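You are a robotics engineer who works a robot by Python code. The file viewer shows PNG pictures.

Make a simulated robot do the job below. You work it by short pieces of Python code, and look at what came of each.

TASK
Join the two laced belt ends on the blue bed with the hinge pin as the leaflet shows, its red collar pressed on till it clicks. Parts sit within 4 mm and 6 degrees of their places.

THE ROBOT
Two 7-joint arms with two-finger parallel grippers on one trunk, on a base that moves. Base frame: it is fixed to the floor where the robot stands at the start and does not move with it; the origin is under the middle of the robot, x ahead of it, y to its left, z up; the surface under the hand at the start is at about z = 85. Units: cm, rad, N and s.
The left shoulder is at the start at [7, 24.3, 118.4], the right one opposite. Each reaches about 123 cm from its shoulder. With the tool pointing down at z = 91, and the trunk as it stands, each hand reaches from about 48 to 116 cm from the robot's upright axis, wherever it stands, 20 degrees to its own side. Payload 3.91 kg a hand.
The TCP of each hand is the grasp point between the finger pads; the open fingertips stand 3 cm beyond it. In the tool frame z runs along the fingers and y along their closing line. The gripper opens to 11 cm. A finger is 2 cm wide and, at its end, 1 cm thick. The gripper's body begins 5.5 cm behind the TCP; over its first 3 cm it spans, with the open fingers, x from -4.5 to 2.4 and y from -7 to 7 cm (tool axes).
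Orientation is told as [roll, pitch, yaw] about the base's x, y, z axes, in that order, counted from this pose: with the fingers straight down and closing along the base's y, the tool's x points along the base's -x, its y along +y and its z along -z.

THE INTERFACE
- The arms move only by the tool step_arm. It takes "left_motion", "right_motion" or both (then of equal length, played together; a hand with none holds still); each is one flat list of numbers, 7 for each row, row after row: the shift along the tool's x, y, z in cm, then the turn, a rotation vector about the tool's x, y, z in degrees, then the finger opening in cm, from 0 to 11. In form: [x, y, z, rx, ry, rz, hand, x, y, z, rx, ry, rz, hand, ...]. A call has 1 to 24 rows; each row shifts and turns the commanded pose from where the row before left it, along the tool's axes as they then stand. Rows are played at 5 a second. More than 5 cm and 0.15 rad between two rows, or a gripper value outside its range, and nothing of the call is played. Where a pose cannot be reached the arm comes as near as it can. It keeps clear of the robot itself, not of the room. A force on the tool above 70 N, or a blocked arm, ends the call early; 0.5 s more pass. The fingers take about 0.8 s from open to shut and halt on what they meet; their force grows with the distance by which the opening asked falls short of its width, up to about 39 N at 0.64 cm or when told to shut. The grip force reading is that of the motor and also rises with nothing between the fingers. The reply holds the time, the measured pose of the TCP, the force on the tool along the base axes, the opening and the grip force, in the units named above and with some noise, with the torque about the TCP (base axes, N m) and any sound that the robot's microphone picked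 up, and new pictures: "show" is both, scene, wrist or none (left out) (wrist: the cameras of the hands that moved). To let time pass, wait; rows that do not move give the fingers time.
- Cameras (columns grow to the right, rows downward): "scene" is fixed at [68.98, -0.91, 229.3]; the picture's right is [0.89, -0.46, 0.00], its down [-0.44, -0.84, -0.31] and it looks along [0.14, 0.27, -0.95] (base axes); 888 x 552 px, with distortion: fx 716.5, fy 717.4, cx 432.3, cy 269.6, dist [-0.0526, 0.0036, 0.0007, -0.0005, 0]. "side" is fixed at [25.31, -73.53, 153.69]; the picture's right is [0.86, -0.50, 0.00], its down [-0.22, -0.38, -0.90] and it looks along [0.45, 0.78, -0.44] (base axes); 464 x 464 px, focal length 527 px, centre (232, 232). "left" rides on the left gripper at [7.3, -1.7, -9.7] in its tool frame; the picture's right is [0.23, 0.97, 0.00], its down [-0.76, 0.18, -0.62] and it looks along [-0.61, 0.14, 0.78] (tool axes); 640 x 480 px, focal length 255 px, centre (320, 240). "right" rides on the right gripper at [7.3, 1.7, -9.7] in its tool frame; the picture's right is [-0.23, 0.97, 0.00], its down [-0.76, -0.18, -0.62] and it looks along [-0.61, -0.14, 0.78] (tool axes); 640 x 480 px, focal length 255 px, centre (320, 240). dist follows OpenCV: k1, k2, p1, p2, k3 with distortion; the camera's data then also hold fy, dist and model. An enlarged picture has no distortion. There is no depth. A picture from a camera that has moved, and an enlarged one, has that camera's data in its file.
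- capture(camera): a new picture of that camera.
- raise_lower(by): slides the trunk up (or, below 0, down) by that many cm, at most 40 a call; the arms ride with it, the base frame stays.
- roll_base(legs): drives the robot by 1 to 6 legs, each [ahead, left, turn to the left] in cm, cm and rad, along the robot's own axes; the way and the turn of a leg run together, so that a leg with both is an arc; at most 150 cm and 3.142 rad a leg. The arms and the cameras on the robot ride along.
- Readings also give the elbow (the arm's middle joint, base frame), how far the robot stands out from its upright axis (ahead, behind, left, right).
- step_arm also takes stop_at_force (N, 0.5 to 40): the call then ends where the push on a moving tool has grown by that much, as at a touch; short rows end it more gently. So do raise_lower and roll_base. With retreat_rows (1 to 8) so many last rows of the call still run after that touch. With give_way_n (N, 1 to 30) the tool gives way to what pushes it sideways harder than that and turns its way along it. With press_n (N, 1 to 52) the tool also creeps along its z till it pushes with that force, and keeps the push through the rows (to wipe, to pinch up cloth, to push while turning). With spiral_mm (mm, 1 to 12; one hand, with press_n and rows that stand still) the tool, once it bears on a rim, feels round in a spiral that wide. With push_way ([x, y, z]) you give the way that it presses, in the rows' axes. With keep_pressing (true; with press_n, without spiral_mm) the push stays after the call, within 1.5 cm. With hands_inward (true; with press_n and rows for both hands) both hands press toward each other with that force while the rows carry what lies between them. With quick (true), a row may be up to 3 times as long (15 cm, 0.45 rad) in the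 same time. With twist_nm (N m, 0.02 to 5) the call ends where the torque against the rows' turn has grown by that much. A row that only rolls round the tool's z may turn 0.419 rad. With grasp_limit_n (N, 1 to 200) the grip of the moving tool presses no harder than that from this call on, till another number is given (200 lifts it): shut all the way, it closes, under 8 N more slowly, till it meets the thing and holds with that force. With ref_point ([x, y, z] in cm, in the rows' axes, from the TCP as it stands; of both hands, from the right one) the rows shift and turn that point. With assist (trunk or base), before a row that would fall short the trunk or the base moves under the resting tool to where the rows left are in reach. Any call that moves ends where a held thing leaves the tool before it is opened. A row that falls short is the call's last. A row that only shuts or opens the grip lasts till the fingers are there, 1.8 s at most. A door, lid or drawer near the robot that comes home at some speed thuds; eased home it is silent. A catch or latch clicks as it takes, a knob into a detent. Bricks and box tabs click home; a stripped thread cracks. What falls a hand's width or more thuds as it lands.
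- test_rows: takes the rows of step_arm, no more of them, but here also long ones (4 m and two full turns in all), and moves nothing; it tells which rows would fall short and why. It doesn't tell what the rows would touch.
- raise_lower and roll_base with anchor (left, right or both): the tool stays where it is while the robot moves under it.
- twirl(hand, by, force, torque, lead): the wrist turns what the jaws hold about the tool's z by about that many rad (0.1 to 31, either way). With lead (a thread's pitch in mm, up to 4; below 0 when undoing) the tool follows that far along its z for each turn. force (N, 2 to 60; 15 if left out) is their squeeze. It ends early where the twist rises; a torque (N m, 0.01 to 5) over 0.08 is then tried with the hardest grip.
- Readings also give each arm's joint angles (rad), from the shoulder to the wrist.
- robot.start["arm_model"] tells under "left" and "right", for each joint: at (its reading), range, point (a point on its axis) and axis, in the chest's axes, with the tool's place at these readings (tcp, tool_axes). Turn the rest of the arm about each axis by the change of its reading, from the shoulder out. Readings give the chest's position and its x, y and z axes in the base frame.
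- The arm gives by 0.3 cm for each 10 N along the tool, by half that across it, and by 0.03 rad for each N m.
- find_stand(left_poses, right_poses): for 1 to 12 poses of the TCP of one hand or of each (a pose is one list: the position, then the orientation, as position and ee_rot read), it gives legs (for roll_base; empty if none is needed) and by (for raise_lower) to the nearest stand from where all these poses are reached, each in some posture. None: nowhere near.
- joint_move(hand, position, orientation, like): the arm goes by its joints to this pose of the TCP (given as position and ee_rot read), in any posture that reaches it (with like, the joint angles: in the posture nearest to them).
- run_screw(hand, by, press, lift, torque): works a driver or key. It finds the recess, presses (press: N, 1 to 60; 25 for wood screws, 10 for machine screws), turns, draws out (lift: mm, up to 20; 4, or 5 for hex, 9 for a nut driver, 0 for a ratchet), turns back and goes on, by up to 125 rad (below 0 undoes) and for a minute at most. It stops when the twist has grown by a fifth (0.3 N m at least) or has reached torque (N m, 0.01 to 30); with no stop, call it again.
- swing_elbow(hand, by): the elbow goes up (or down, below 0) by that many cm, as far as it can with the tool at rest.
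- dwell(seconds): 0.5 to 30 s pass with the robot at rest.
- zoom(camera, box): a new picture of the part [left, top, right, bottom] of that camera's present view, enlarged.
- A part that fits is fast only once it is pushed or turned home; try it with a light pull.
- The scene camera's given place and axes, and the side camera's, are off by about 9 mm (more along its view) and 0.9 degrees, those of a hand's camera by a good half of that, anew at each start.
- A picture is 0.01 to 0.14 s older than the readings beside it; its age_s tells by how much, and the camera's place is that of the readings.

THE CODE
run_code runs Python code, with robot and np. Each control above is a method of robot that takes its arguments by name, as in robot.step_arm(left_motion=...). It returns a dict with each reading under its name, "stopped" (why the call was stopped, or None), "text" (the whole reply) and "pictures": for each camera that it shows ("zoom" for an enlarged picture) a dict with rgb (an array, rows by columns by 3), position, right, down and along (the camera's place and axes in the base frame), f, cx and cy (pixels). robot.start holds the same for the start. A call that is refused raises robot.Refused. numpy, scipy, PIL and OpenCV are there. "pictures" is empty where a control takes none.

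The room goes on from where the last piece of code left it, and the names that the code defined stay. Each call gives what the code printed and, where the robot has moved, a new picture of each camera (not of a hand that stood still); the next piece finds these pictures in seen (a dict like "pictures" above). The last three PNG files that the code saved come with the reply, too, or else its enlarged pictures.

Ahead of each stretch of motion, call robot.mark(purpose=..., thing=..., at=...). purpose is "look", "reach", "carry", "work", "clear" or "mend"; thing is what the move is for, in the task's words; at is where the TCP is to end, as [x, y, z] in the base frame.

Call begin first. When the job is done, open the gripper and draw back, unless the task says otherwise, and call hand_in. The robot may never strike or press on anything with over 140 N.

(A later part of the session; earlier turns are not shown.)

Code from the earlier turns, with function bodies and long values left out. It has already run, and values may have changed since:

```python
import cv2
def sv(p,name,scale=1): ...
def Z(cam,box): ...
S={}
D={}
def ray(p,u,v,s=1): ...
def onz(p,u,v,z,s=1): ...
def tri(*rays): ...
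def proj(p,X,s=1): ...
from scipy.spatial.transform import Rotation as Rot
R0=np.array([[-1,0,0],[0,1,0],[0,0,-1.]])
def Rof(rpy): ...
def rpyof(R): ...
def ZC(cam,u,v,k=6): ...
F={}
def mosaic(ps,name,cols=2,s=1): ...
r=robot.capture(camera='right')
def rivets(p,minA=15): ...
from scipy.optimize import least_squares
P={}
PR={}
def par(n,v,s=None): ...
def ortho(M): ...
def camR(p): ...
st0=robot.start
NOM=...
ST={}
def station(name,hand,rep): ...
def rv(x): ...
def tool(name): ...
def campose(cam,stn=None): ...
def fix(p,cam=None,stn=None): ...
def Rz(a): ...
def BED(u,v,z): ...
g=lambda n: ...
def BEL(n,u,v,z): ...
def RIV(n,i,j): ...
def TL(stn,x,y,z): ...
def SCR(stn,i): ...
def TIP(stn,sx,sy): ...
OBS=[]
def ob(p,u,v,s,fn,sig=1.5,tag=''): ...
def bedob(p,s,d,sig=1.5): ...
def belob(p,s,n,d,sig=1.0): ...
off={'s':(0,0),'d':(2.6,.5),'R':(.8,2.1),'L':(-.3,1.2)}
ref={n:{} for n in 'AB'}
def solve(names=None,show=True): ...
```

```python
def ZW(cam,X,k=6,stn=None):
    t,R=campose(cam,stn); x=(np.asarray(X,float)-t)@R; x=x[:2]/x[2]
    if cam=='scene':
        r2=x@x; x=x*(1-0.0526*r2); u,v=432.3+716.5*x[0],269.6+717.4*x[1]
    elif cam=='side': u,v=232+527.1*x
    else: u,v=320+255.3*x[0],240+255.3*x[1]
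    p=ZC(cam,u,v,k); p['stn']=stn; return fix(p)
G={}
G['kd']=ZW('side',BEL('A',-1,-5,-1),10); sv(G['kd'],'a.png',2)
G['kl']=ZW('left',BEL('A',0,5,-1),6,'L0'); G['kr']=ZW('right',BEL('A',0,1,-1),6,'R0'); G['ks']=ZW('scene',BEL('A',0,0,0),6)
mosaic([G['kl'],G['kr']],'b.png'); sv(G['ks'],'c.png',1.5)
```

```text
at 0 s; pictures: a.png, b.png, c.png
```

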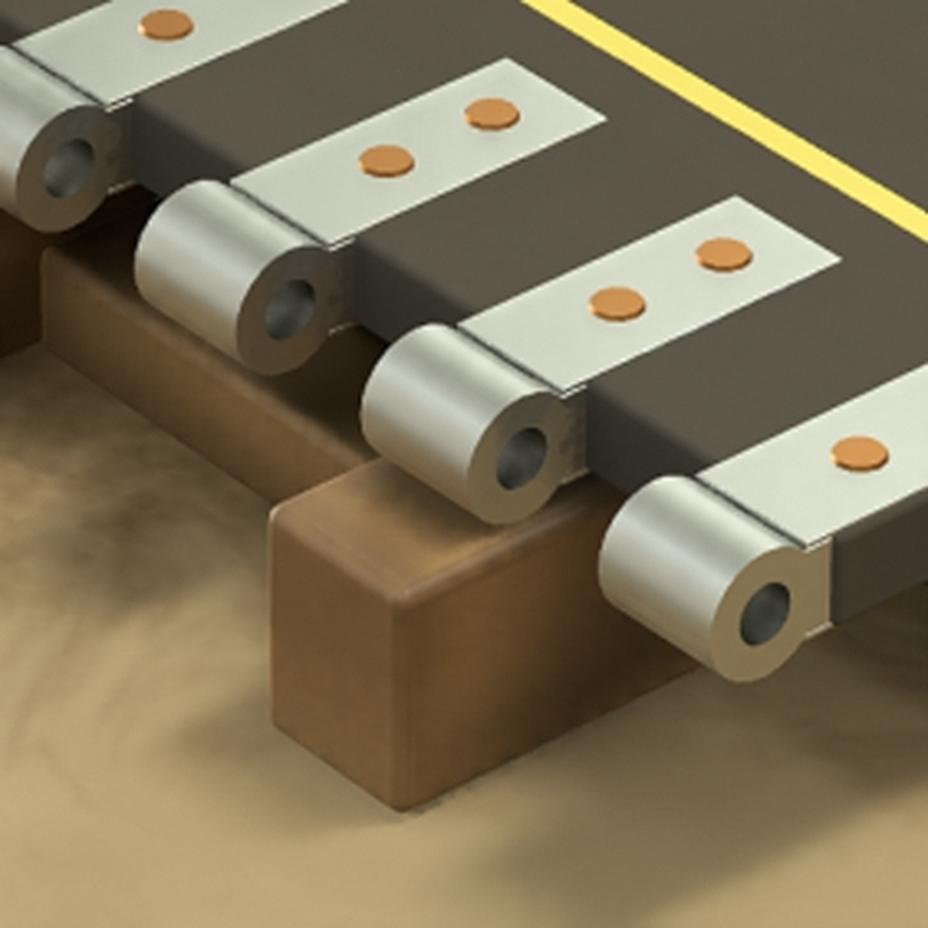

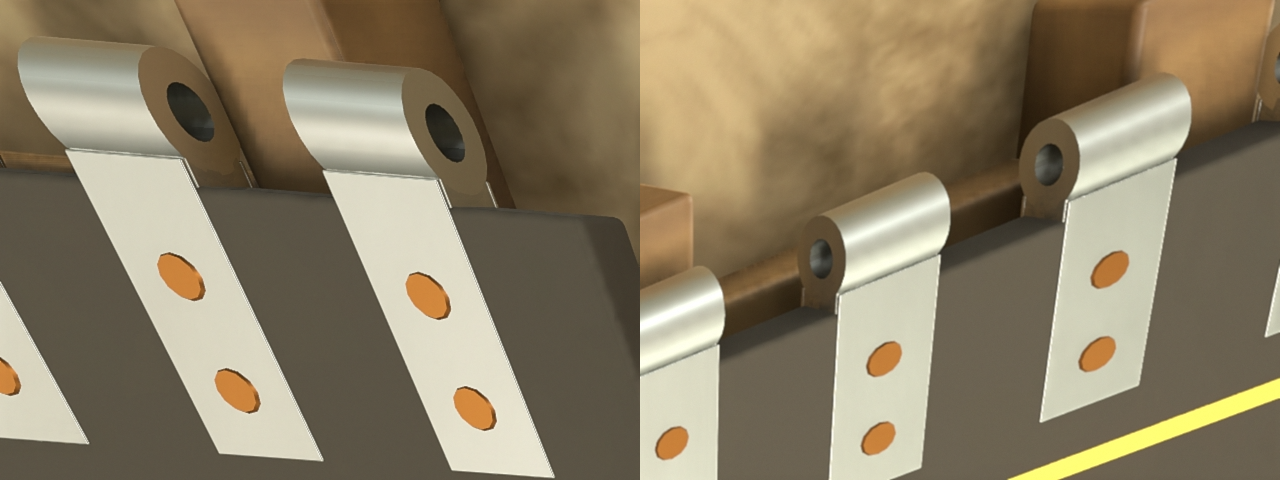

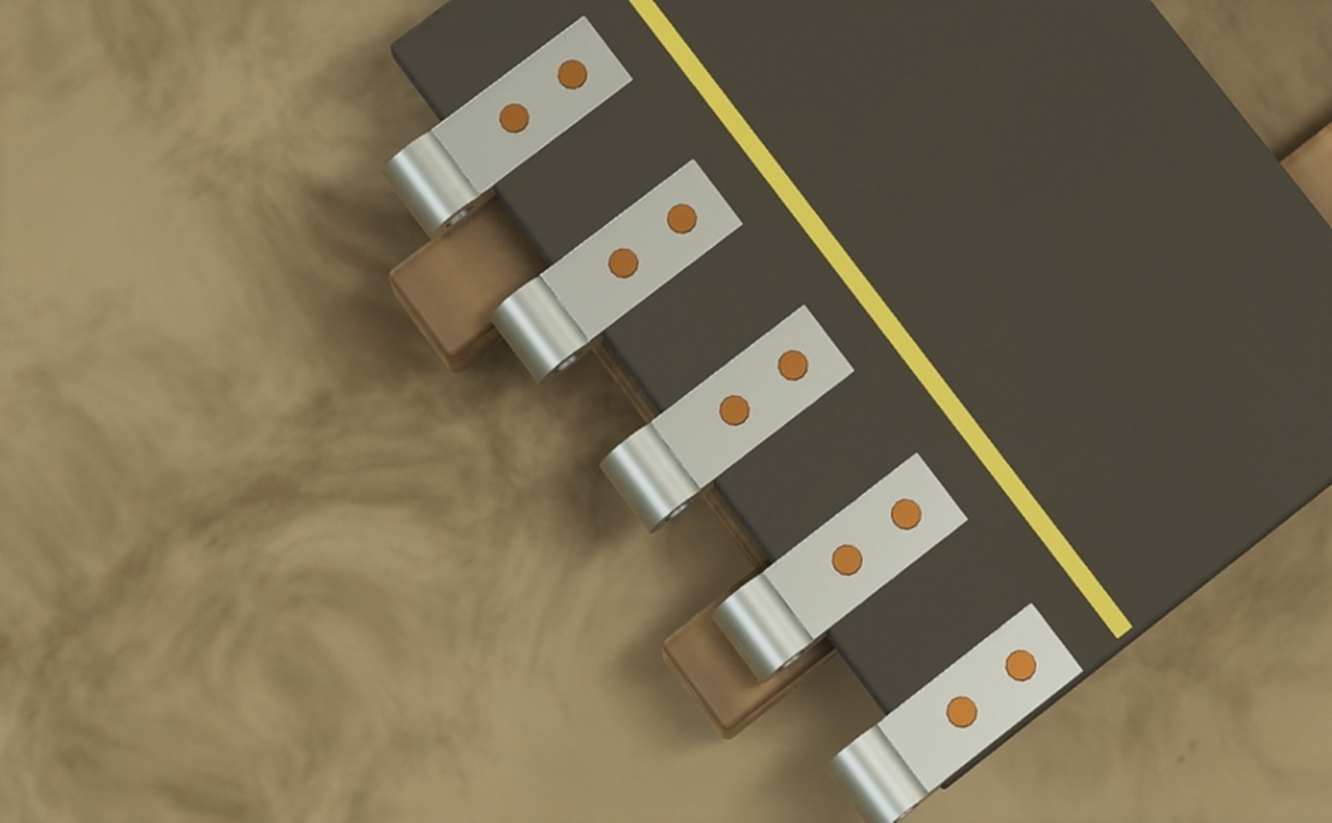

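```python
par('ku',-1);par('kz',-.5);par('kw',.9)
def HOLE(n,i,s): return BEL(n,g('ku'),g('v0')+i*g('pit')+s*g('kw'),g('kz'))
for i,uv in enumerate([(764,612),(520,458),(290,311),(69,169)]): ob(G['kd'],*uv,2,lambda i=i:HOLE('A',i,-1),1,'hole')
for i,uv in [(3,(191,112)),(4,(445,133))]: ob(G['kl'],*uv,1,lambda i=i:HOLE('A',i,1),1,'hole')
for i,uv in [(2,(820-640,259)),(3,(1048-640,164))]: ob(G['kr'],*uv,1,lambda i=i:HOLE('A',i,-1),1,'hole')
solve(show=['ku','kz','kw','A','B','bed','v0','r1','L','wi','gi','hw'])
def inA(X,n='A'): b=P[n]; return Rz(b[3]).T@(X-np.array([b[0],b[1],P['A'][2]]))
def onplane(p,u,v,s,X,n): o,d=ray(p,u,v,s); return o+d*((X-o)@n)/(d@n)
kd=fix(G['kd']);ks=fix(G['ks']); nv=Rz(P['A'][3])[:,1]
for nm,uv in dict(hole_l=(739,622),hole_r=(790,603),out_l=(712,635),beltbot=(833,622),belttop=(833,540)).items(): print(nm,inA(onplane(kd,*uv,2,HOLE('A',0,-1),nv)))
for nm,a,b in [('rail top R',(398,604),(727,729)),('rail top L',(268,511),(662,644))]:
    X,e=tri(ray(kd,*a,2),ray(ks,*b,1.5)); print(nm,X,inA(X),e)
X,e=tri(ray(kd,398,604,2),ray(ks,727,729,1.5)); print('rail foot',onplane(kd,400,813,2,X,nv)); zr=X[2]
for uv in [(389,274),(454,360)]: Y=onz(ks,*uv,zr,1.5); print('rail2',Y,inA(Y))
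X2=onz(ks,454,360,zr,1.5); print('cross',inA(onplane(kd,42,250,2,X2,nv)))
G['ps']=ZW('scene',[92,33,88],6); G['pd1']=ZW('side',[82,32.5,87.8],12); G['pd2']=ZW('side',[101,35,87.8],12)
sv(G['ps'],'a.png',1.5); mosaic([G['pd1'],G['pd2']],'b.png',2,1.5)
G['pl']=ZW('left',[81,32.5,87.8],8,'L0');G['pl2']=ZW('left',[101,35,87.8],10,'L0'); mosaic([G['pl'],G['pl2']],'c.png')
```

```text
rms 0.6221743787437469
bed [70.4221 47.8942 89.1569  0.1482] +- [0.0768 0.0911 0.1398 0.0016]
wi [14.9777] +- [0.0357]
gi [10.0772] +- [0.0282]
A [75.8035 14.816  89.2102  0.1666] +- [0.0723 0.071  0.1356 0.0016]
B [97.4704 18.4027 89.3     0.1674] +- [0.0907 0.0797 1.     0.0019]
r1 [1.2016] +- [0.0327]
v0 [-8.9754] +- [0.0334]
L [13.967] +- [0.053]
hw [9.9176] +- [0.0322]
ku [-0.9818] +- [0.0332]
kz [-0.4891] +- [0.0449]
kw [0.8881] +- [0.0224]
bad left L0 ('bmb', 1, -1) [-2.7114  0.7316]
bad side None hole [-0.1503  2.5683]
hole_l [-1.3424 -9.8634 -0.3933]
hole_r [-0.5988 -9.8634 -0.4746]
out_l [-1.733  -9.8634 -0.3887]
beltbot [ 0.0446 -9.8634 -1.0034]
belttop [ 0.0174 -9.8634  0.0707]
rail top R [73.9221  8.2875 87.7944] [-2.9382 -6.1259 -1.4158] [0.0285371150204942, 0.02853711502049679]
rail top L [73.5317 10.5031 87.8639] [-2.9556 -3.8763 -1.3463] [0.0005704192499939983, 0.0005704192499908082]
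rail foot [73.9162  8.2866 85.0258]
rail2 [71.8932 20.3658 87.7944] [-2.9355  6.1215 -1.4158]
rail2 [72.3102 18.0258 87.7944] [-2.9124  3.7448 -1.4158]
cross [-0.0992  3.7448 -2.7997]
at 0 s; pictures: a.png, b.png, c.png
```

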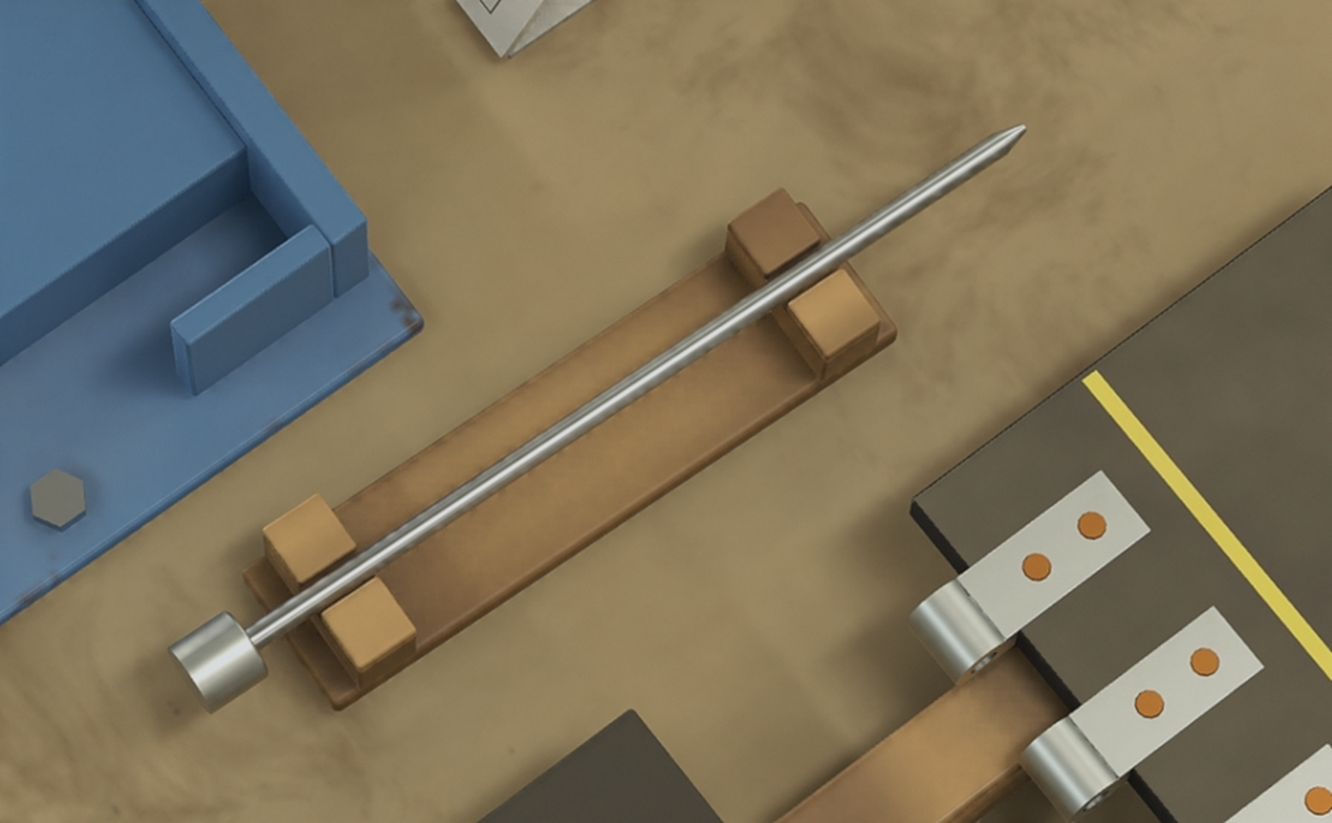

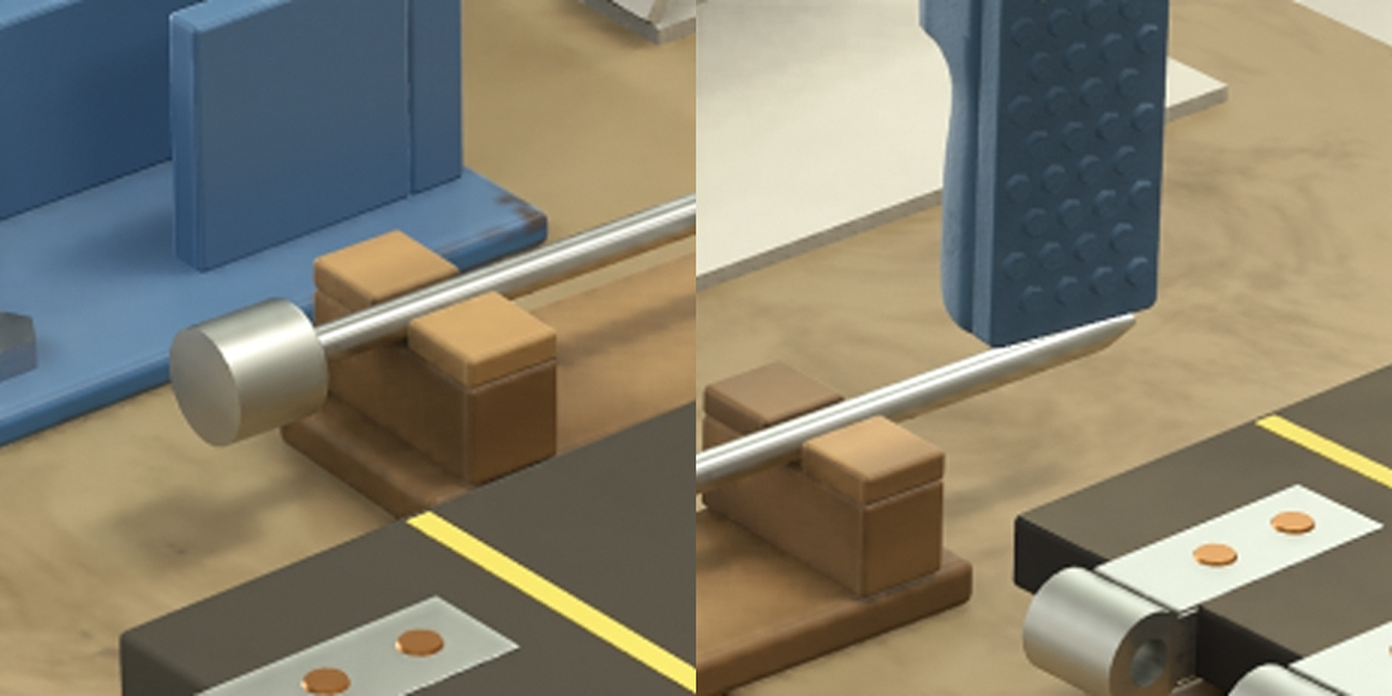

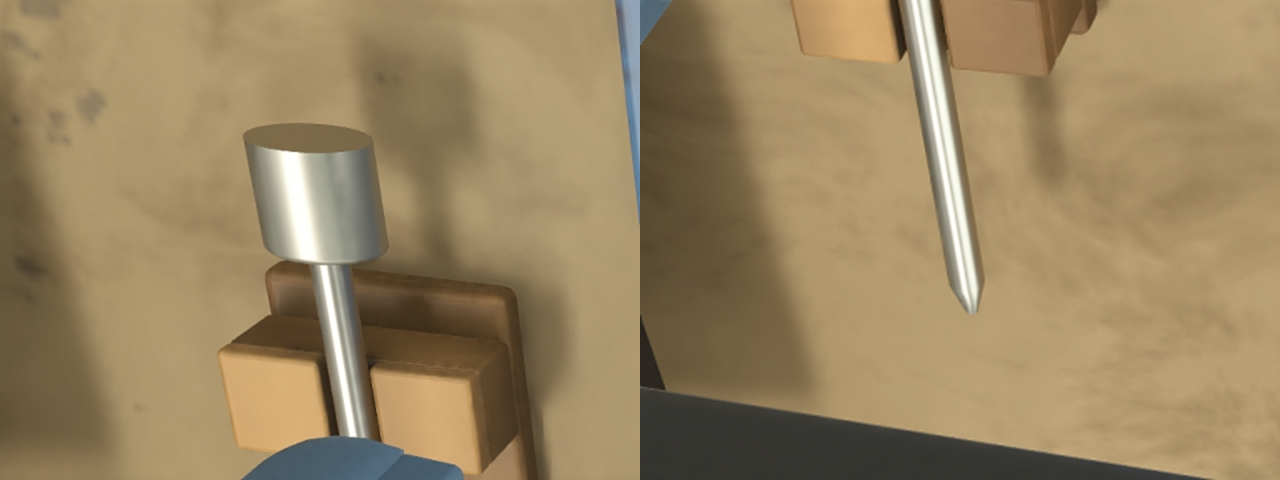

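```python
par('ph',[80,32.5,87.8]);par('pt',[102,35,87.8])
ob(G['ps'],189,680,1.5,lambda:P['ph'],1.5,'ph');ob(G['pd1'],205,390,1.5,lambda:P['ph'],1.5,'ph');ob(G['pl'],308,138,1,lambda:P['ph'],1.5,'ph')
ob(G['ps'],1025,128,1.5,lambda:P['pt'],1.5,'pt');ob(G['pd2'],1134-696,321,1.5,lambda:P['pt'],1.5,'pt');ob(G['pl2'],971.5-640,313,1,lambda:P['pt'],1.5,'pt')
solve(show=['ph','pt','A','B','bed'])
d=P['pt']-P['ph'];print(np.linalg.norm(d),np.arctan2(d[1],d[0]))
ps=fix(G['ps']);z=P['ph'][2]
print('head dia',np.linalg.norm(onz(ps,168,647,z,1.5)-onz(ps,210,713,z,1.5)),'len',np.linalg.norm(onz(ps,168,647,z,1.5)-onz(ps,226,610,z,1.5)))
pl=fix(G['pl']);print('shaft',np.linalg.norm(onz(pl,314,290,z)-onz(pl,355,290,z)))
c=fix(S['col']);print('collar bottom',onz(c,426,294,85),'top',[onz(c,455,276,z) for z in (86.6,86.8,87,87.2,87.4)],np.linalg.norm(onz(c,401,276,87)-onz(c,509,276,87)))
l1=fix(ZC('scene',420,140,2));l2=fix(ZC('side',225,175,3.3));sv(l1,'a.png');sv(l2,'b.png',2)
```

```text
rms 0.6196844157690906
bed [70.4228 47.8945 89.1602  0.1481] +- [0.0767 0.0903 0.1401 0.0016]
A [75.8016 14.8181 89.2127  0.1666] +- [0.0721 0.0708 0.1358 0.0016]
B [97.4653 18.4041 89.3     0.1674] +- [0.0904 0.0796 1.     0.0019]
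ph [79.5692 32.3855 87.7723] +- [0.0716 0.0739 0.1374]
pt [102.8263  35.1432  87.7479] +- [0.1013 0.0856 0.1404]
bad left L0 ('bmb', 1, -1) [-2.725   0.7378]
bad side None hole [-0.1449  2.5961]
23.420025253571502 0.11802305053184454
head dia 1.8154353031929686 len 1.564656349082733
shaft 0.6472375554468159
collar bottom [117.0747   2.2831  85.    ] top [array([117.1298,   2.2682,  86.6   ]), array([117.0623,   2.2627,  86.8   ]), array([116.9948,   2.2573,  87.    ]), array([116.9272,   2.2518,  87.2   ]), array([116.8597,   2.2463,  87.4   ])] 1.7821265682071454
at 0 s; pictures: a.png, b.png
```

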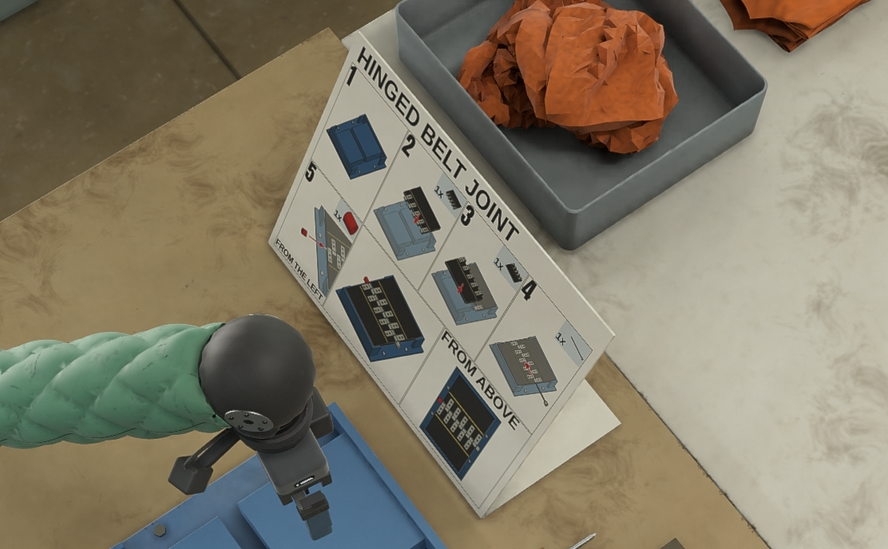

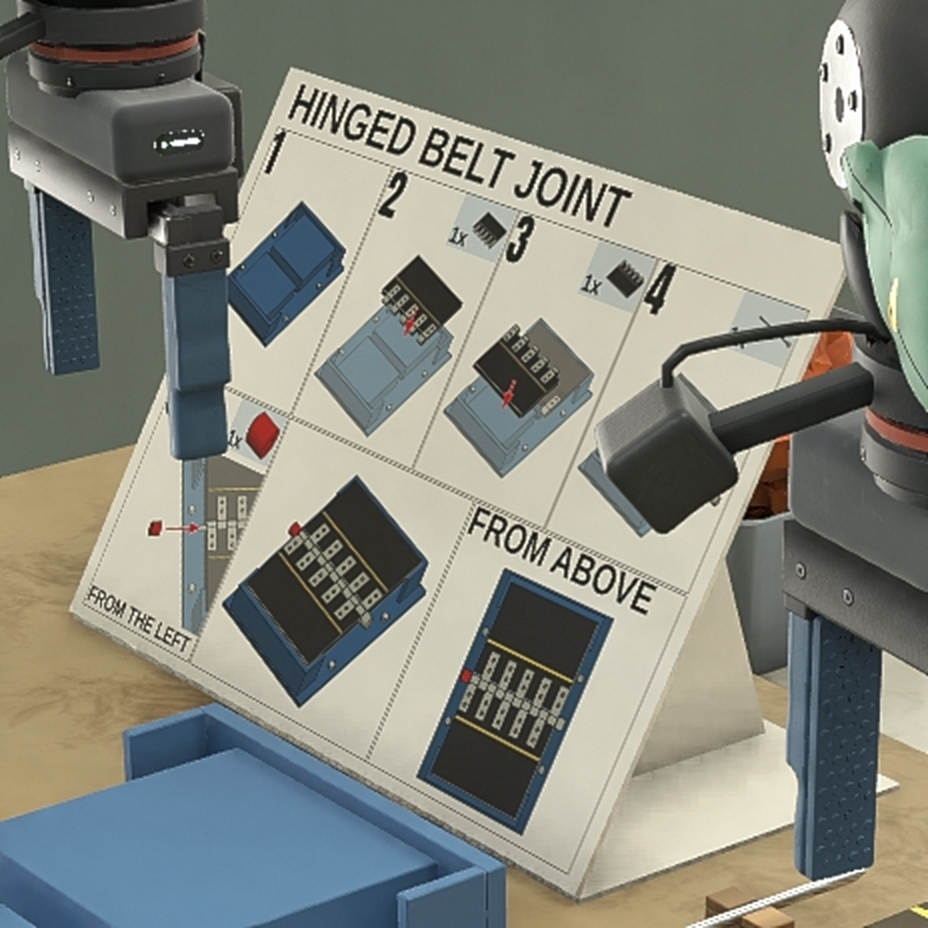

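```python
for nm,a,b in [('TL',(360,31),(292,68)),('TR',(615,334),(846,245)),('BR',(482,516),(578,900)),('BL',(268,241),(69,608))]: print(nm,*tri(ray(l1,*a),ray(l2,*b,2)))
CMD={h:(np.array(st0[h+'_position'],float),Rof([0,0,0]),11.0) for h in('left','right')}
def Ry(a): return rv([0,a,0])
def ORI(yaw,tilt=0): return Rz(yaw)@Ry(tilt)@R0   # tilt<0: fingers lean toward the heading
def torows(cur,poses):
    t,R=cur[0],cur[1]; rows=[]
    for t2,R2,w in poses:
        rows+=list(R.T@(np.asarray(t2)-t))+list(np.degrees(Rot.from_matrix(R.T@R2).as_rotvec()))+[w]; t,R=np.asarray(t2,float),R2
    return [float(x) for x in rows]
by=P['bed'][3]; up=np.array([0,0,1.])
gA=BEL('A',-1.2,-1,-.5+2); gB=BEL('B',-1.2,-1,-.5+2.3)
seq=[(gA+5*up,ORI(.167),3),(gA,ORI(.167),3),(gA+5*up,ORI(.167),3),(BED(0,-1,6),ORI(by),3),(BED(0,-1,2.5),ORI(by),3),(BED(0,-1,8),ORI(by),3),(gB+5*up,ORI(.167),3),(gB,ORI(.167),3),(gB+6*up,ORI(.167),3)]
for sg in (1,-1):
    s2=seq+[(np.array([78,22,97.]),ORI(by+sg*np.pi/2),3),(BED(0,1,8),ORI(by+sg*np.pi),3),(BED(0,1,4),ORI(by+sg*np.pi),3),(np.array([85,25,104.]),ORI(by+sg*np.pi/2,-.3),3),(np.array([112,3,96.]),ORI(-.2,-.785),3),(np.array([115.5,2.5,88.]),ORI(-.2,-.785),3)]
    r=robot.test_rows(left_motion=torows(CMD['left'],s2)); print(sg,r['text'])
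hp=P['ph']+np.array([.8,.1,2])
s3=[(hp+6*up,ORI(.118),4),(hp,ORI(.118),4),(hp+5*up,ORI(.118),4),(BED(0,-34,5),ORI(by+np.pi/2),4),(BED(0,-33,2.5),ORI(by+np.pi/2),4),(BED(0,-10.7,2.5),ORI(by+np.pi/2),4)]
print(robot.test_rows(right_motion=torows(CMD['right'],s3))['text'])
print(BED(0,-33.5,.5),BED(0,-10.7,.5),BED(0,12,.5))
```

```text
TL [102.1966  86.3791 111.9161] [0.09428084422402776, 0.09428084422405794]
TR [108.0682  45.1962 111.775 ] [0.171645056579054, 0.17164505657905885]
BR [93.485  43.3119 85.3158] [0.01858008176093163, 0.01858008176095041]
BL [87.2158 84.428  86.1726] [0.02101960907372744, 0.02101960907370164]
1 left hand would fall short: row 11, 12, 13 (row 11: joint 6, 7 at its end (1 is at the shoulder); short by 18.5 cm and 1.047 rad; another posture of the arm reaches the last pose; with assist the robot looks for a place from which the rows are in reach)
-1 every row is in reach
right hand would fall short: row 4, 5, 6 (row 4: joint 7 at its end (1 is at the shoulder); short by 6.1 cm and 0.524 rad; the last pose is in reach with the trunk moved by 5.0 cm; with assist the robot looks for a place from which the rows are in reach)
[75.3667 14.7613 89.6602] [72.0019 37.3117 89.6602] [68.6518 59.7631 89.6602]
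at 0 s; pictures: scene, side
```

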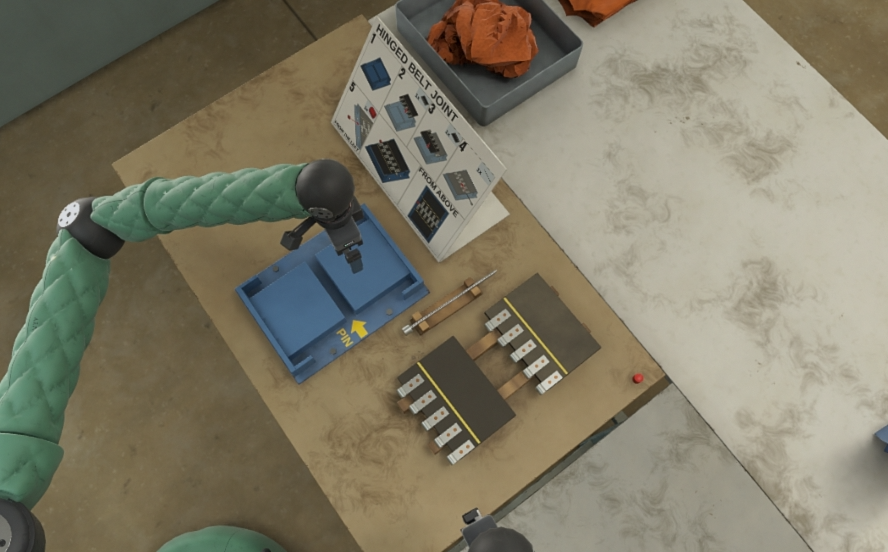

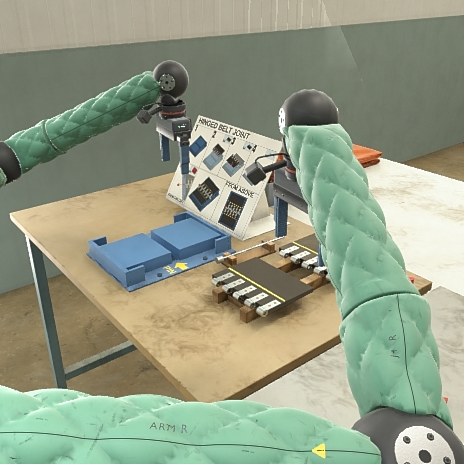

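```python
from scipy.interpolate import BSpline
LAST={'r':st0}
def plan(hand,wps,v=4.0,w=0.14,n=None,smooth=True,wopen=(0,1),rspan=(0,1)):
    """wps: list of (pos,R or None,width or None); corners are rounded, speed eased"""
    t,R,wd=CMD[hand]; T=[t];Rs=[R];W=[wd]
    for a in wps:
        T.append(np.asarray(a[0],float)); Rs.append(Rs[-1] if len(a)<2 or a[1] is None else a[1]); W.append(W[-1] if len(a)<3 or a[2] is None else a[2])
    rvs=[Rot.from_matrix(Rs[i].T@Rs[i+1]).as_rotvec() for i in range(len(T)-1)]
    d=np.array([max(np.linalg.norm(T[i+1]-T[i])/v,np.linalg.norm(rvs[i])/w,1e-3) for i in range(len(T)-1)]); cs=np.r_[0,np.cumsum(d)]
    def at(s):
        s=min(max(s,0),cs[-1]); i=min(np.searchsorted(cs,s,side='right')-1,len(d)-1); f=(s-cs[i])/d[i]
        return T[i]+(T[i+1]-T[i])*f,Rs[i]@rv(rvs[i]*f),W[i]+(W[i+1]-W[i])*f
    def prof(n): k=np.arange(n); return np.minimum(1,np.minimum(k+1,n-k)/3.)
    if n is None:
        n=1
        while prof(n).sum()<cs[-1]: n+=1
    ss=np.cumsum(prof(n)); ss*=cs[-1]/ss[-1]; out=[]
    for s in ss:
        p,Q,ww=at(s)
        if smooth:
            h=min(.9,s,cs[-1]-s); p=np.mean([at(s+x)[0] for x in np.linspace(-h,h,7)],0)
        out.append((p,Q,ww))
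    return out
def report(r,hands):
    print('t',r['time_s'],'stopped:',r['stopped'],[l for l in r['text'].split('\n') if not l.startswith(('left_','right_','time_s','trunk','robot x','stands','chest'))])
    for h in hands:
        m=np.array(r[h+'_position']); Rm=Rof(r[h+'_ee_rot'])
        print(h,m,'err',np.round(m-CMD[h][0],2),np.round(Rot.from_matrix(Rm@CMD[h][1].T).as_rotvec(),3),'F',r[h+'_wrist_force'],'M',r[h+'_moment'],'w',r[h+'_width'],'g',r[h+'_gripper_force'],'q',r[h+'_joint angles'],'elbow',r[h+'_elbow'])
    print('chest',r['chest position'])
def play(hold=0,**kw):
    pl={h:kw.pop(h) for h in('left','right') if h in kw}
    n=max(len(p) for p in pl.values())+hold
    for h in pl: pl[h]=pl[h]+[pl[h][-1]]*(n-len(pl[h]))
    for a in range(0,n,24):
        r=robot.step_arm(**{h+'_motion':torows(CMD[h],p[a:a+24]) for h,p in pl.items()},**kw); LAST['r']=r
        for h,p in pl.items(): CMD[h]=p[a:a+24][-1]
        if r['stopped']: break
    report(r,pl)
    if r['stopped']:
        for h in pl: CMD[h]=(np.array(r[h+'_position'],float),Rof(r[h+'_ee_rot']),CMD[h][2])
    return r
def mark(p,t,at): robot.mark(purpose=p,thing=t,at=[float(x) for x in at])
tgt=BEL('A',-1.6,-1,-.5+3+2.2)
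pp=plan('left',[(tgt+np.array([0,3,4.]),ORI(P['A'][3]),3.0),(tgt,)]); print(len(pp))
mark('reach','first belt end',tgt)
r=play(left=pp); print(r['text'])
```

```text
12
t 3.5 stopped: None ["left joints allow a turn about the tool's z of: [4.189, -1.745]"]
left [74.25 13.56 94.1 ] err [-0.14 -0.01  0.19] [0.    0.005 0.001] F [0.6, -0.2, -0.3] M [-0.01, 0.0, 0.01] w 3.01 g 0.1 q [1.253, 0.702, -1.248, 1.888, 1.368, -1.749, 1.295] elbow [48.77, 56.46, 105.76]
chest [1.23, -0.04, 118.21]
time_s: 3.5
left_position: [74.25, 13.56, 94.1]
left_ee_rot: [0.001, 0.005, 0.168]
left_wrist_force: [0.6, -0.2, -0.3]
left_moment: [-0.01, 0.0, 0.01]
left_width: 3.01
left_gripper_force: 0.1
left_joint angles: [1.253, 0.702, -1.248, 1.888, 1.368, -1.749, 1.295]
left_elbow: [48.77, 56.46, 105.76]
right_position: [73.15, -10.83, 115.06]
right_ee_rot: [-0.002, 0.003, 0.0]
right_wrist_force: [0.6, 0.2, 0.4]
right_moment: [0.0, 0.02, -0.01]
right_width: 11.04
right_gripper_force: 0.1
right_joint angles: [1.428, 0.6, -1.061, 1.861, -1.574, 2.012, -1.915]
right_elbow: [53.35, -52.16, 113.66]
left joints allow a turn about the tool's z of: [4.189, -1.745]
trunk travel left (down, up): [-62.9, 31.1]
robot x, y, heading: [-0.24, 0.05, -0.001]
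stands out: [80.1, 27.0, 65.5, 61.4]
chest position: [1.23, -0.04, 118.21]
chest axes: [[0.9999, -0.0001, -0.0105], [0.0001, 1.0, -0.0003], [0.0105, 0.0003, 0.9999]]
at 4 s; pictures: scene, left, side
```

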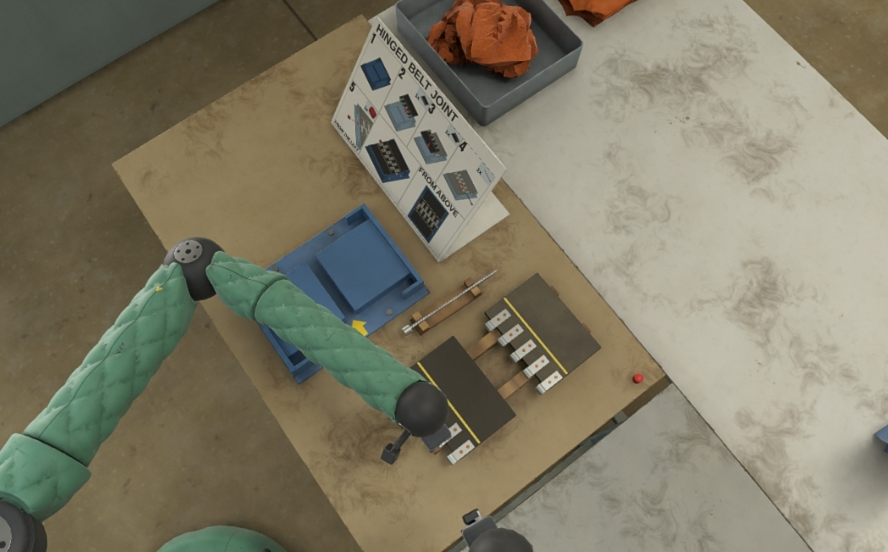

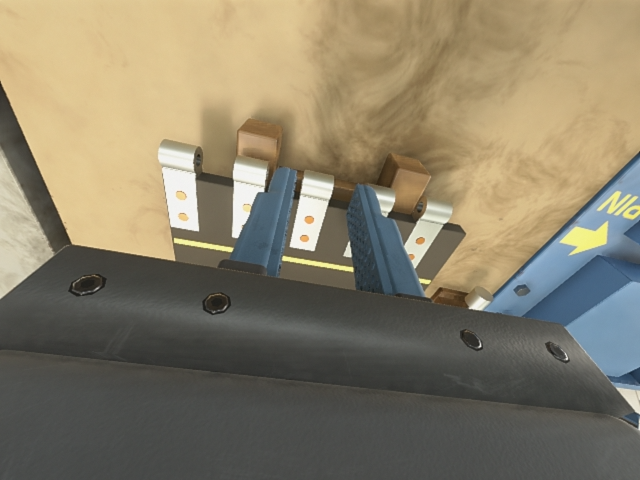

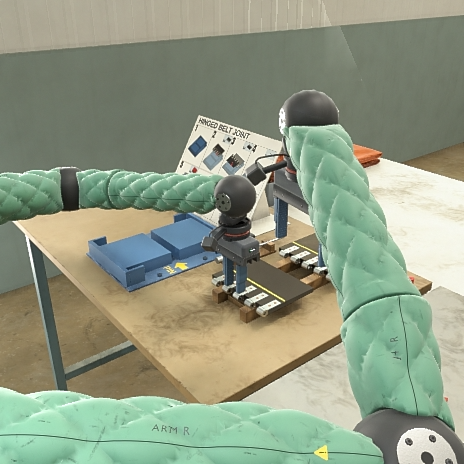

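```python
station('L1','left',r)
print({k:v for k,v in seen['left'].items() if k!='rgb'}, ST['L1'][0]+ST['L1'][1]@NOM['left'][0])
def add_rivets(p,names,fn=RIV,sig=1.0,tol=.5):
    q=fix(p);c=0
    for x in rivets(p):
        o,d=ray(q,*x)
        dd,n,i,j=min((np.linalg.norm(np.cross(fn(n,i,j)-o,d)),n,i,j) for n in names for i in range(5) for j in (0,1))
        if dd<tol: ob(p,*x,1,lambda n=n,i=i,j=j:fn(n,i,j),sig,f'riv{n}{i}{j}');c+=1; print(n,i,j,round(dd,2),end='; ')
    print(c)
p1=ZC('left',305,215,2.2);p1['stn']='L1'; sv(p1,'a.png',2); print(rivets(p1))
p2=ZC('left',555,255,3.8);p2['stn']='L1'; sv(p2,'b.png',2)
p3=ZW('side',TL('L1',0,0,-3)); sv(p3,'c.png',2)
print([proj(p3,SCR('L1',i),2) for i in range(4)],proj(p3,TL('L1',*P['led']),2))
```

```text
{'position': array([ 67.35,  10.63, 103.99]), 'right': array([-0.3849,  0.9229,  0.0033]), 'down': array([0.7244, 0.2998, 0.6208]), 'along': array([ 0.572 ,  0.2414, -0.7839]), 'f': 255.3, 'cx': 320.0, 'cy': 240.0, 'age_s': 0.053} [ 67.3866  10.6619 103.8347]
[[ 46.3767 196.662 ]
 [192.1011 224.0686]
 [ 51.6357 244.2131]
 [329.106  250.4488]
 [181.8235 265.0588]
 [318.7213 291.4959]
 [573.8182 297.    ]
 [554.9083 331.7706]]
[array([521.862 , 430.3441]), array([446.5876, 387.0715]), array([271.8283, 286.6085]), array([202.9356, 247.0044])] [634.9607 298.5571]
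at 4 s; pictures: a.png, b.png, c.png
```

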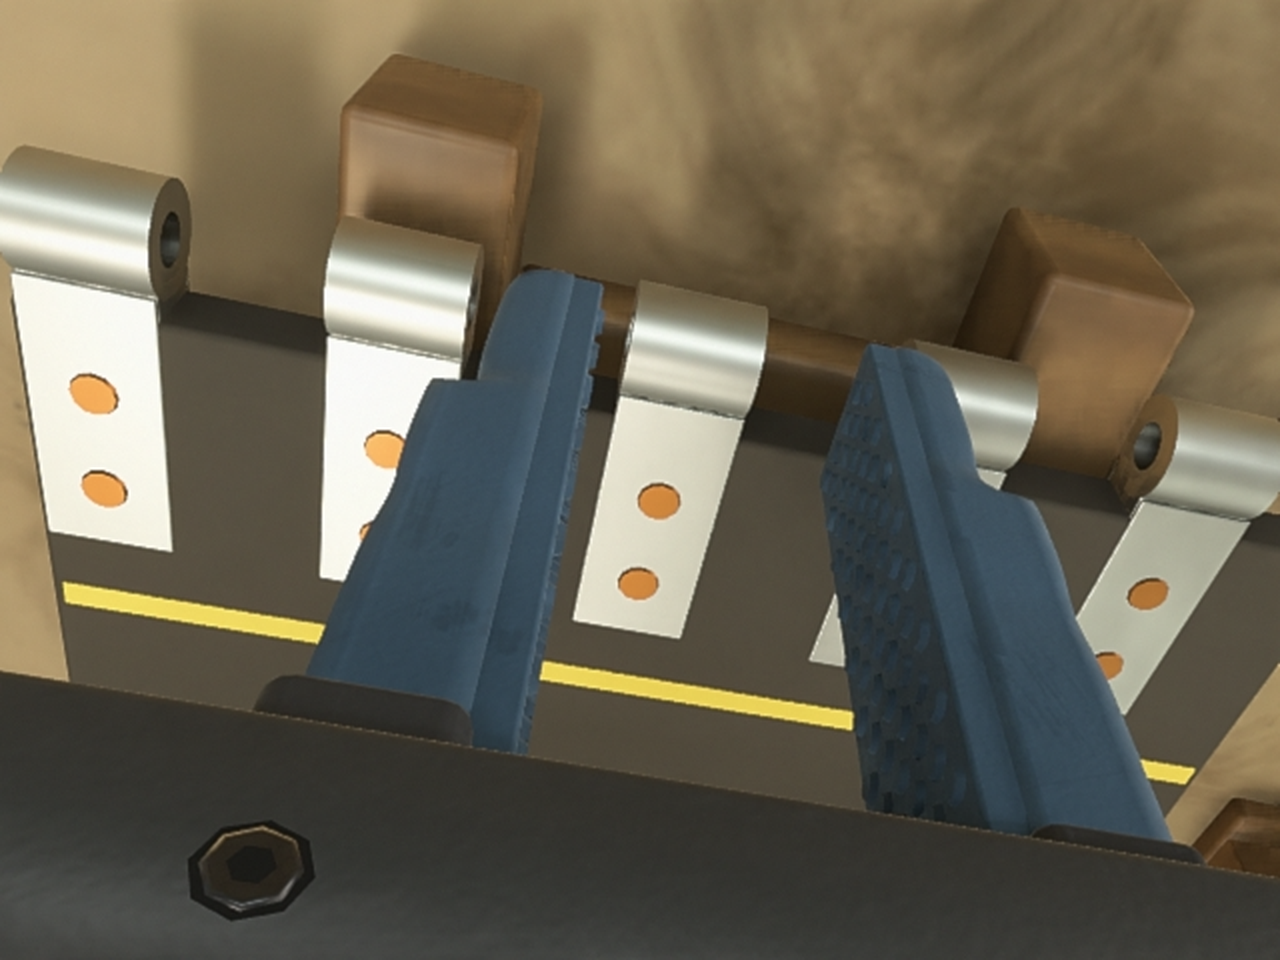

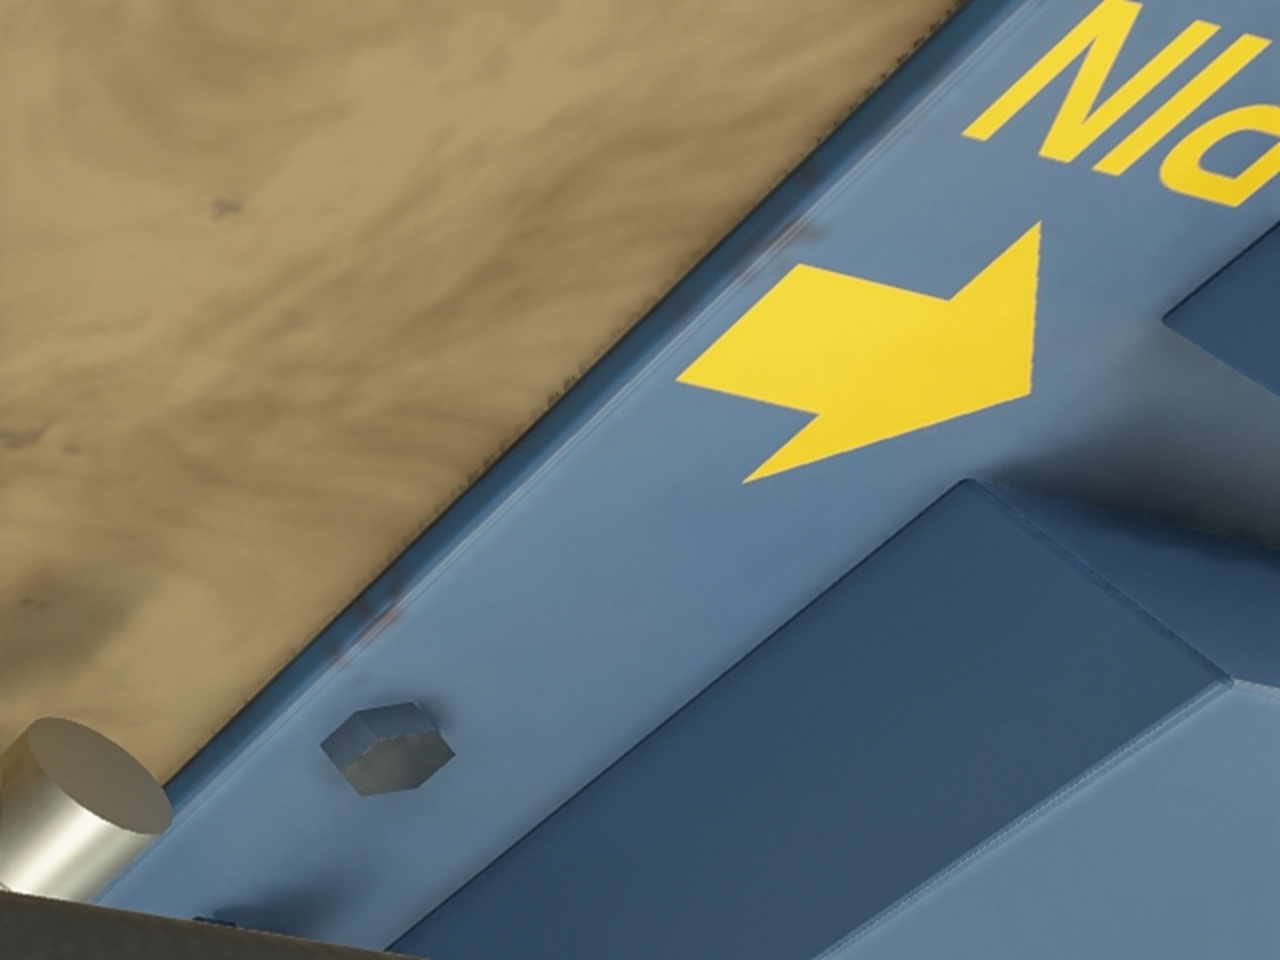

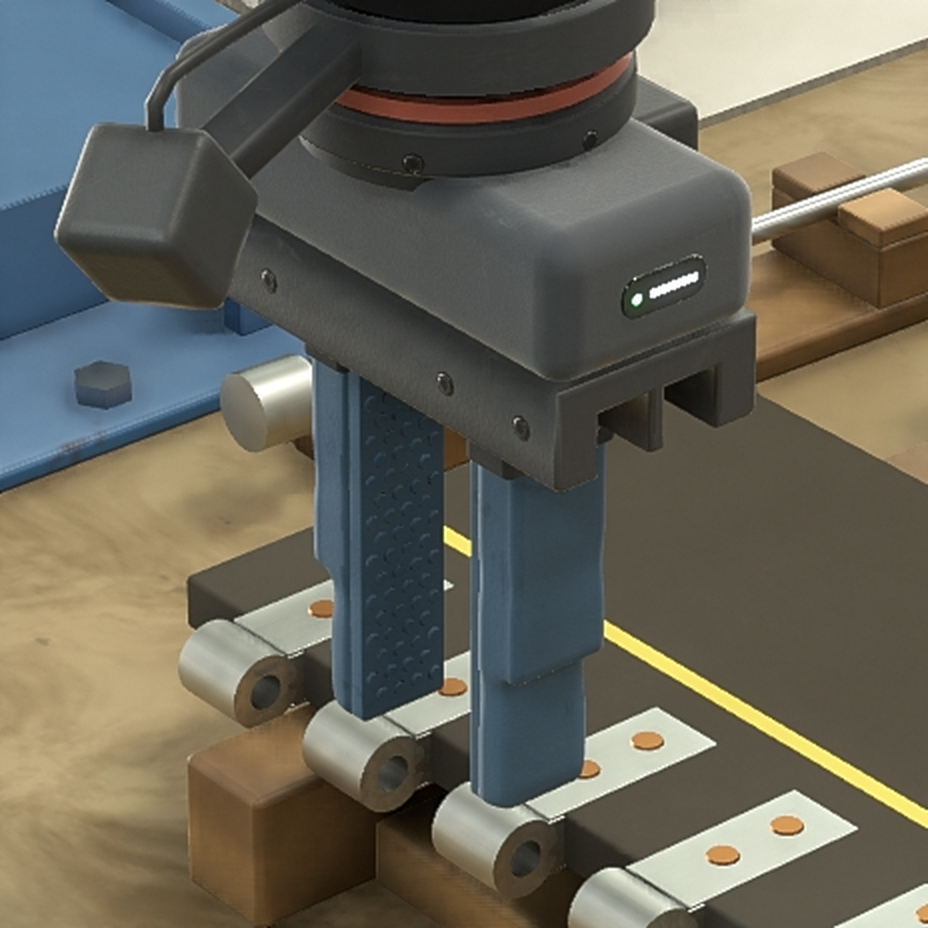

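```python
for (i,j),uv in {(0,0):(46.4,196.7),(0,1):(51.6,244.2),(2,0):(329.1,250.4),(2,1):(318.7,291.5),(4,0):(573.8,297.0)}.items(): ob(p1,*uv,1,lambda i=i,j=j:RIV('A',i,j),1,'p1riv')
ob(p1,170,240,2,lambda:HOLE('A',0,1),1,'h');ob(p1,1147,446,2,lambda:HOLE('A',4,-1),1,'h')
bedob(p2,2,{('at',0,0):(1031,393),('aw',-1,0):(1041,221),('aw',1,0):(742,485),('ab',-1,0):(798,264),('ab',1,0):(676,380),('bm',1,-1):(1231,682),('bolt',1,-1):(398,764)},1.5)
ob(p2,99,776,2,lambda:P['ph'],1.5,'ph')
for i,uv in enumerate([(520.5,428),(445,384),(268,281)]): ob(p3,*uv,2,lambda i=i:SCR('L1',i),1,'scr')
ob(p3,637,300,2,lambda:TL('L1',*P['led']),1,'led')
fy3=lambda: g('fy')-4.0
ob(p3,363,719,2,lambda:TL('L1',g('fw'),fy3(),g('fz')),1.5,'tip');ob(p3,443,693,2,lambda:TL('L1',-g('fw'),fy3(),g('fz')),1.5,'tip')
ob(p1,868,344,2,lambda:TL('L1',g('fw'),fy3(),g('fz')),1.5,'tip');ob(p1,820,482,2,lambda:TL('L1',-g('fw'),fy3(),g('fz')),1.5,'tip');ob(p1,604,281,2,lambda:TL('L1',g('fw'),-fy3(),g('fz')),1.5,'tip')
solve(show=['A','B','bed','s_L0','s_L1','s_R0','c_left','c_right','ku','kz','L','wi','ph','pt','v0','fw','fz','fy'])
print('tip in belt frame',inA(TL('L1',0,0,3)),Rot.from_matrix(tool('L1')[1]@ORI(P['A'][3]).T).as_rotvec())
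p4=ZW('scene',BED(9,3,0)); sv(p4,'a.png',1.5)
```

```text
rms 0.6322767958790833
c_left [-0.1113  0.5004  0.9823  0.007  -0.003  -0.0026] +- [0.0174 0.0382 0.0579 0.0016 0.0014 0.0011]
c_right [-0.1892 -0.069  -0.1722  0.0006 -0.0135 -0.0008] +- [0.0178 0.0396 0.0606 0.0017 0.0015 0.0013]
s_L0 [-0.0064 -0.0072  0.1576 -0.0042  0.0014 -0.0009] +- [0.0609 0.0717 0.0723 0.0016 0.0015 0.0013]
s_R0 [ 0.0185 -0.05   -0.1599 -0.0051  0.0002  0.0007] +- [0.0587 0.0711 0.0748 0.0016 0.0016 0.0016]
bed [70.4047 47.8503 89.1121  0.1487] +- [0.0661 0.0804 0.0965 0.0015]
wi [14.9854] +- [0.0334]
A [75.803  14.7493 89.1775  0.1674] +- [0.0611 0.0621 0.0968 0.0015]
B [97.4714 18.3445 89.3     0.168 ] +- [0.0789 0.0712 1.     0.0019]
v0 [-8.9771] +- [0.0329]
L [13.9698] +- [0.0517]
fw [0.9782] +- [0.0098]
fz [2.9961] +- [0.0494]
fy [5.5736] +- [0.0181]
ku [-0.9892] +- [0.0331]
kz [-0.4757] +- [0.0433]
ph [79.5548 32.3418 87.7578] +- [0.0599 0.0646 0.0958]
pt [102.8316  35.1018  87.7026] +- [0.0897 0.0772 0.1006]
s_L1 [-0.0064  0.0792  0.0146 -0.0061  0.0002  0.0006] +- [0.0492 0.0541 0.0642 0.0017 0.0016 0.0013]
bad left L0 ('bmb', 1, -1) [-2.6931  0.8438]
bad side None ('aw', -1, 0) [0.1485 2.705 ]
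bad side None hole [-0.0677  2.8263]
tip in belt frame [-1.7382 -0.8135  1.9372] [ 0.0061  0.0063 -0.    ]
at 4 s; pictures: a.png
```

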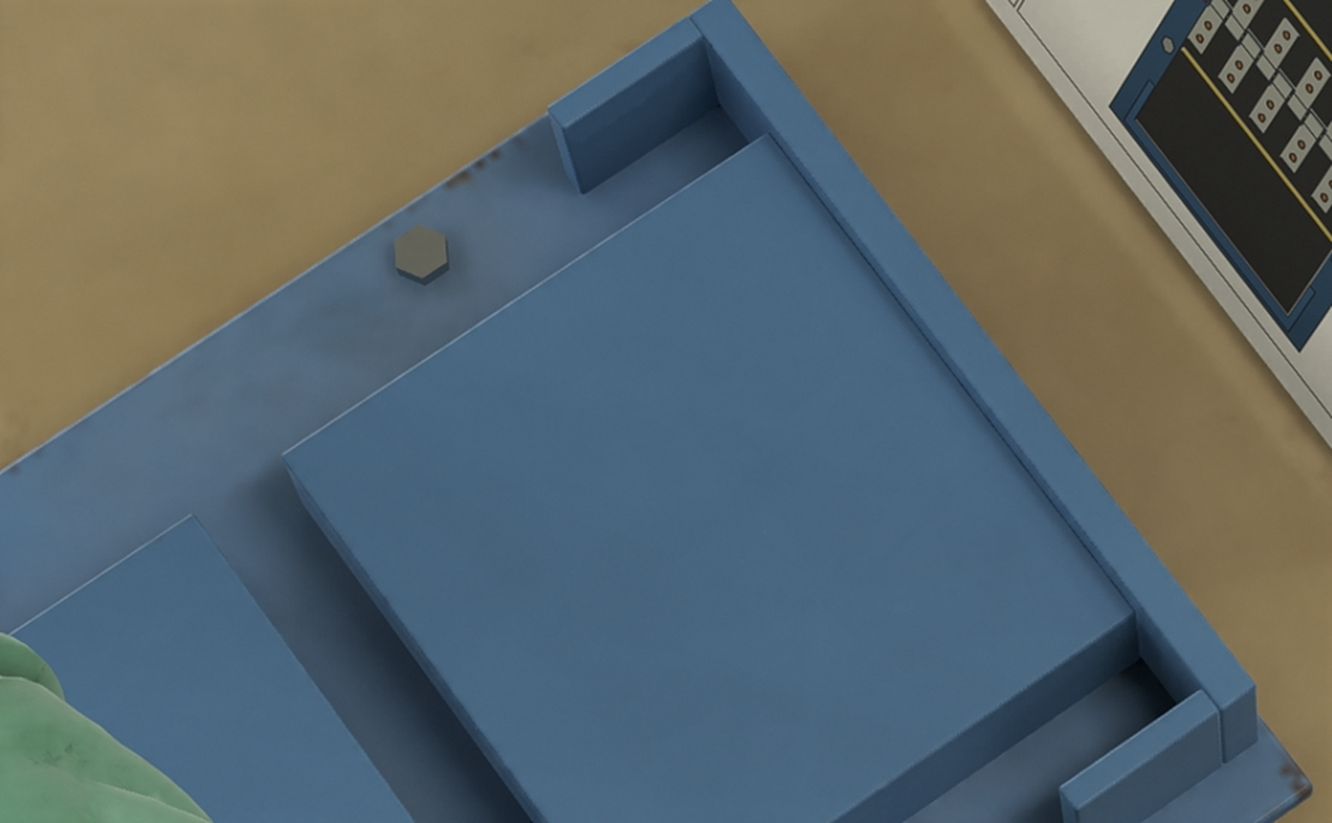

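```python
bedob(p4,1.5,{('be',1,1):(769,133),('bolt',1,1):(420.5,251.5),('go',1,1):(546,107),('gi',1,1):(563,129),('wi',1,1):(705,37),('bm',1,1):(283,456)})
d=Rz(P['A'][3])@(np.array([-0.98,-0.98,-1.4])-inA(TL('L1',0,0,3)))
tgt=CMD['left'][0]+d
mark('reach','first belt end',tgt)
pp=plan('left',[(tgt-Rz(P['A'][3])@np.array([.5,0,0]),),(tgt,)],v=1.0)
pp+=[(tgt,CMD['left'][1],0.0)]
r=play(left=pp,hold=2)
station('L2','left',r)
p1=ZC('left',315,215,2.2);p1['stn']='L2'; sv(p1,'a.png',1.5)
p3=ZW('side',TL('L2',0,0,0)); sv(p3,'b.png',2)
```

```text
t 5.9 stopped: None ["left joints allow a turn about the tool's z of: [4.189, -1.745]"]
left [74.95 13.6  90.87] err [-0.21  0.07  0.29] [-0.011 -0.001  0.002] F [-4.8, 0.8, 1.8] M [-0.26, 0.05, -0.08] w 1.82 g 39.3 q [1.215, 0.696, -1.26, 1.861, 1.326, -1.703, 1.269] elbow [48.67, 56.04, 103.92]
chest [1.11, 0.05, 118.25]
at 6 s; pictures: scene, left, side, a.png, b.png
```

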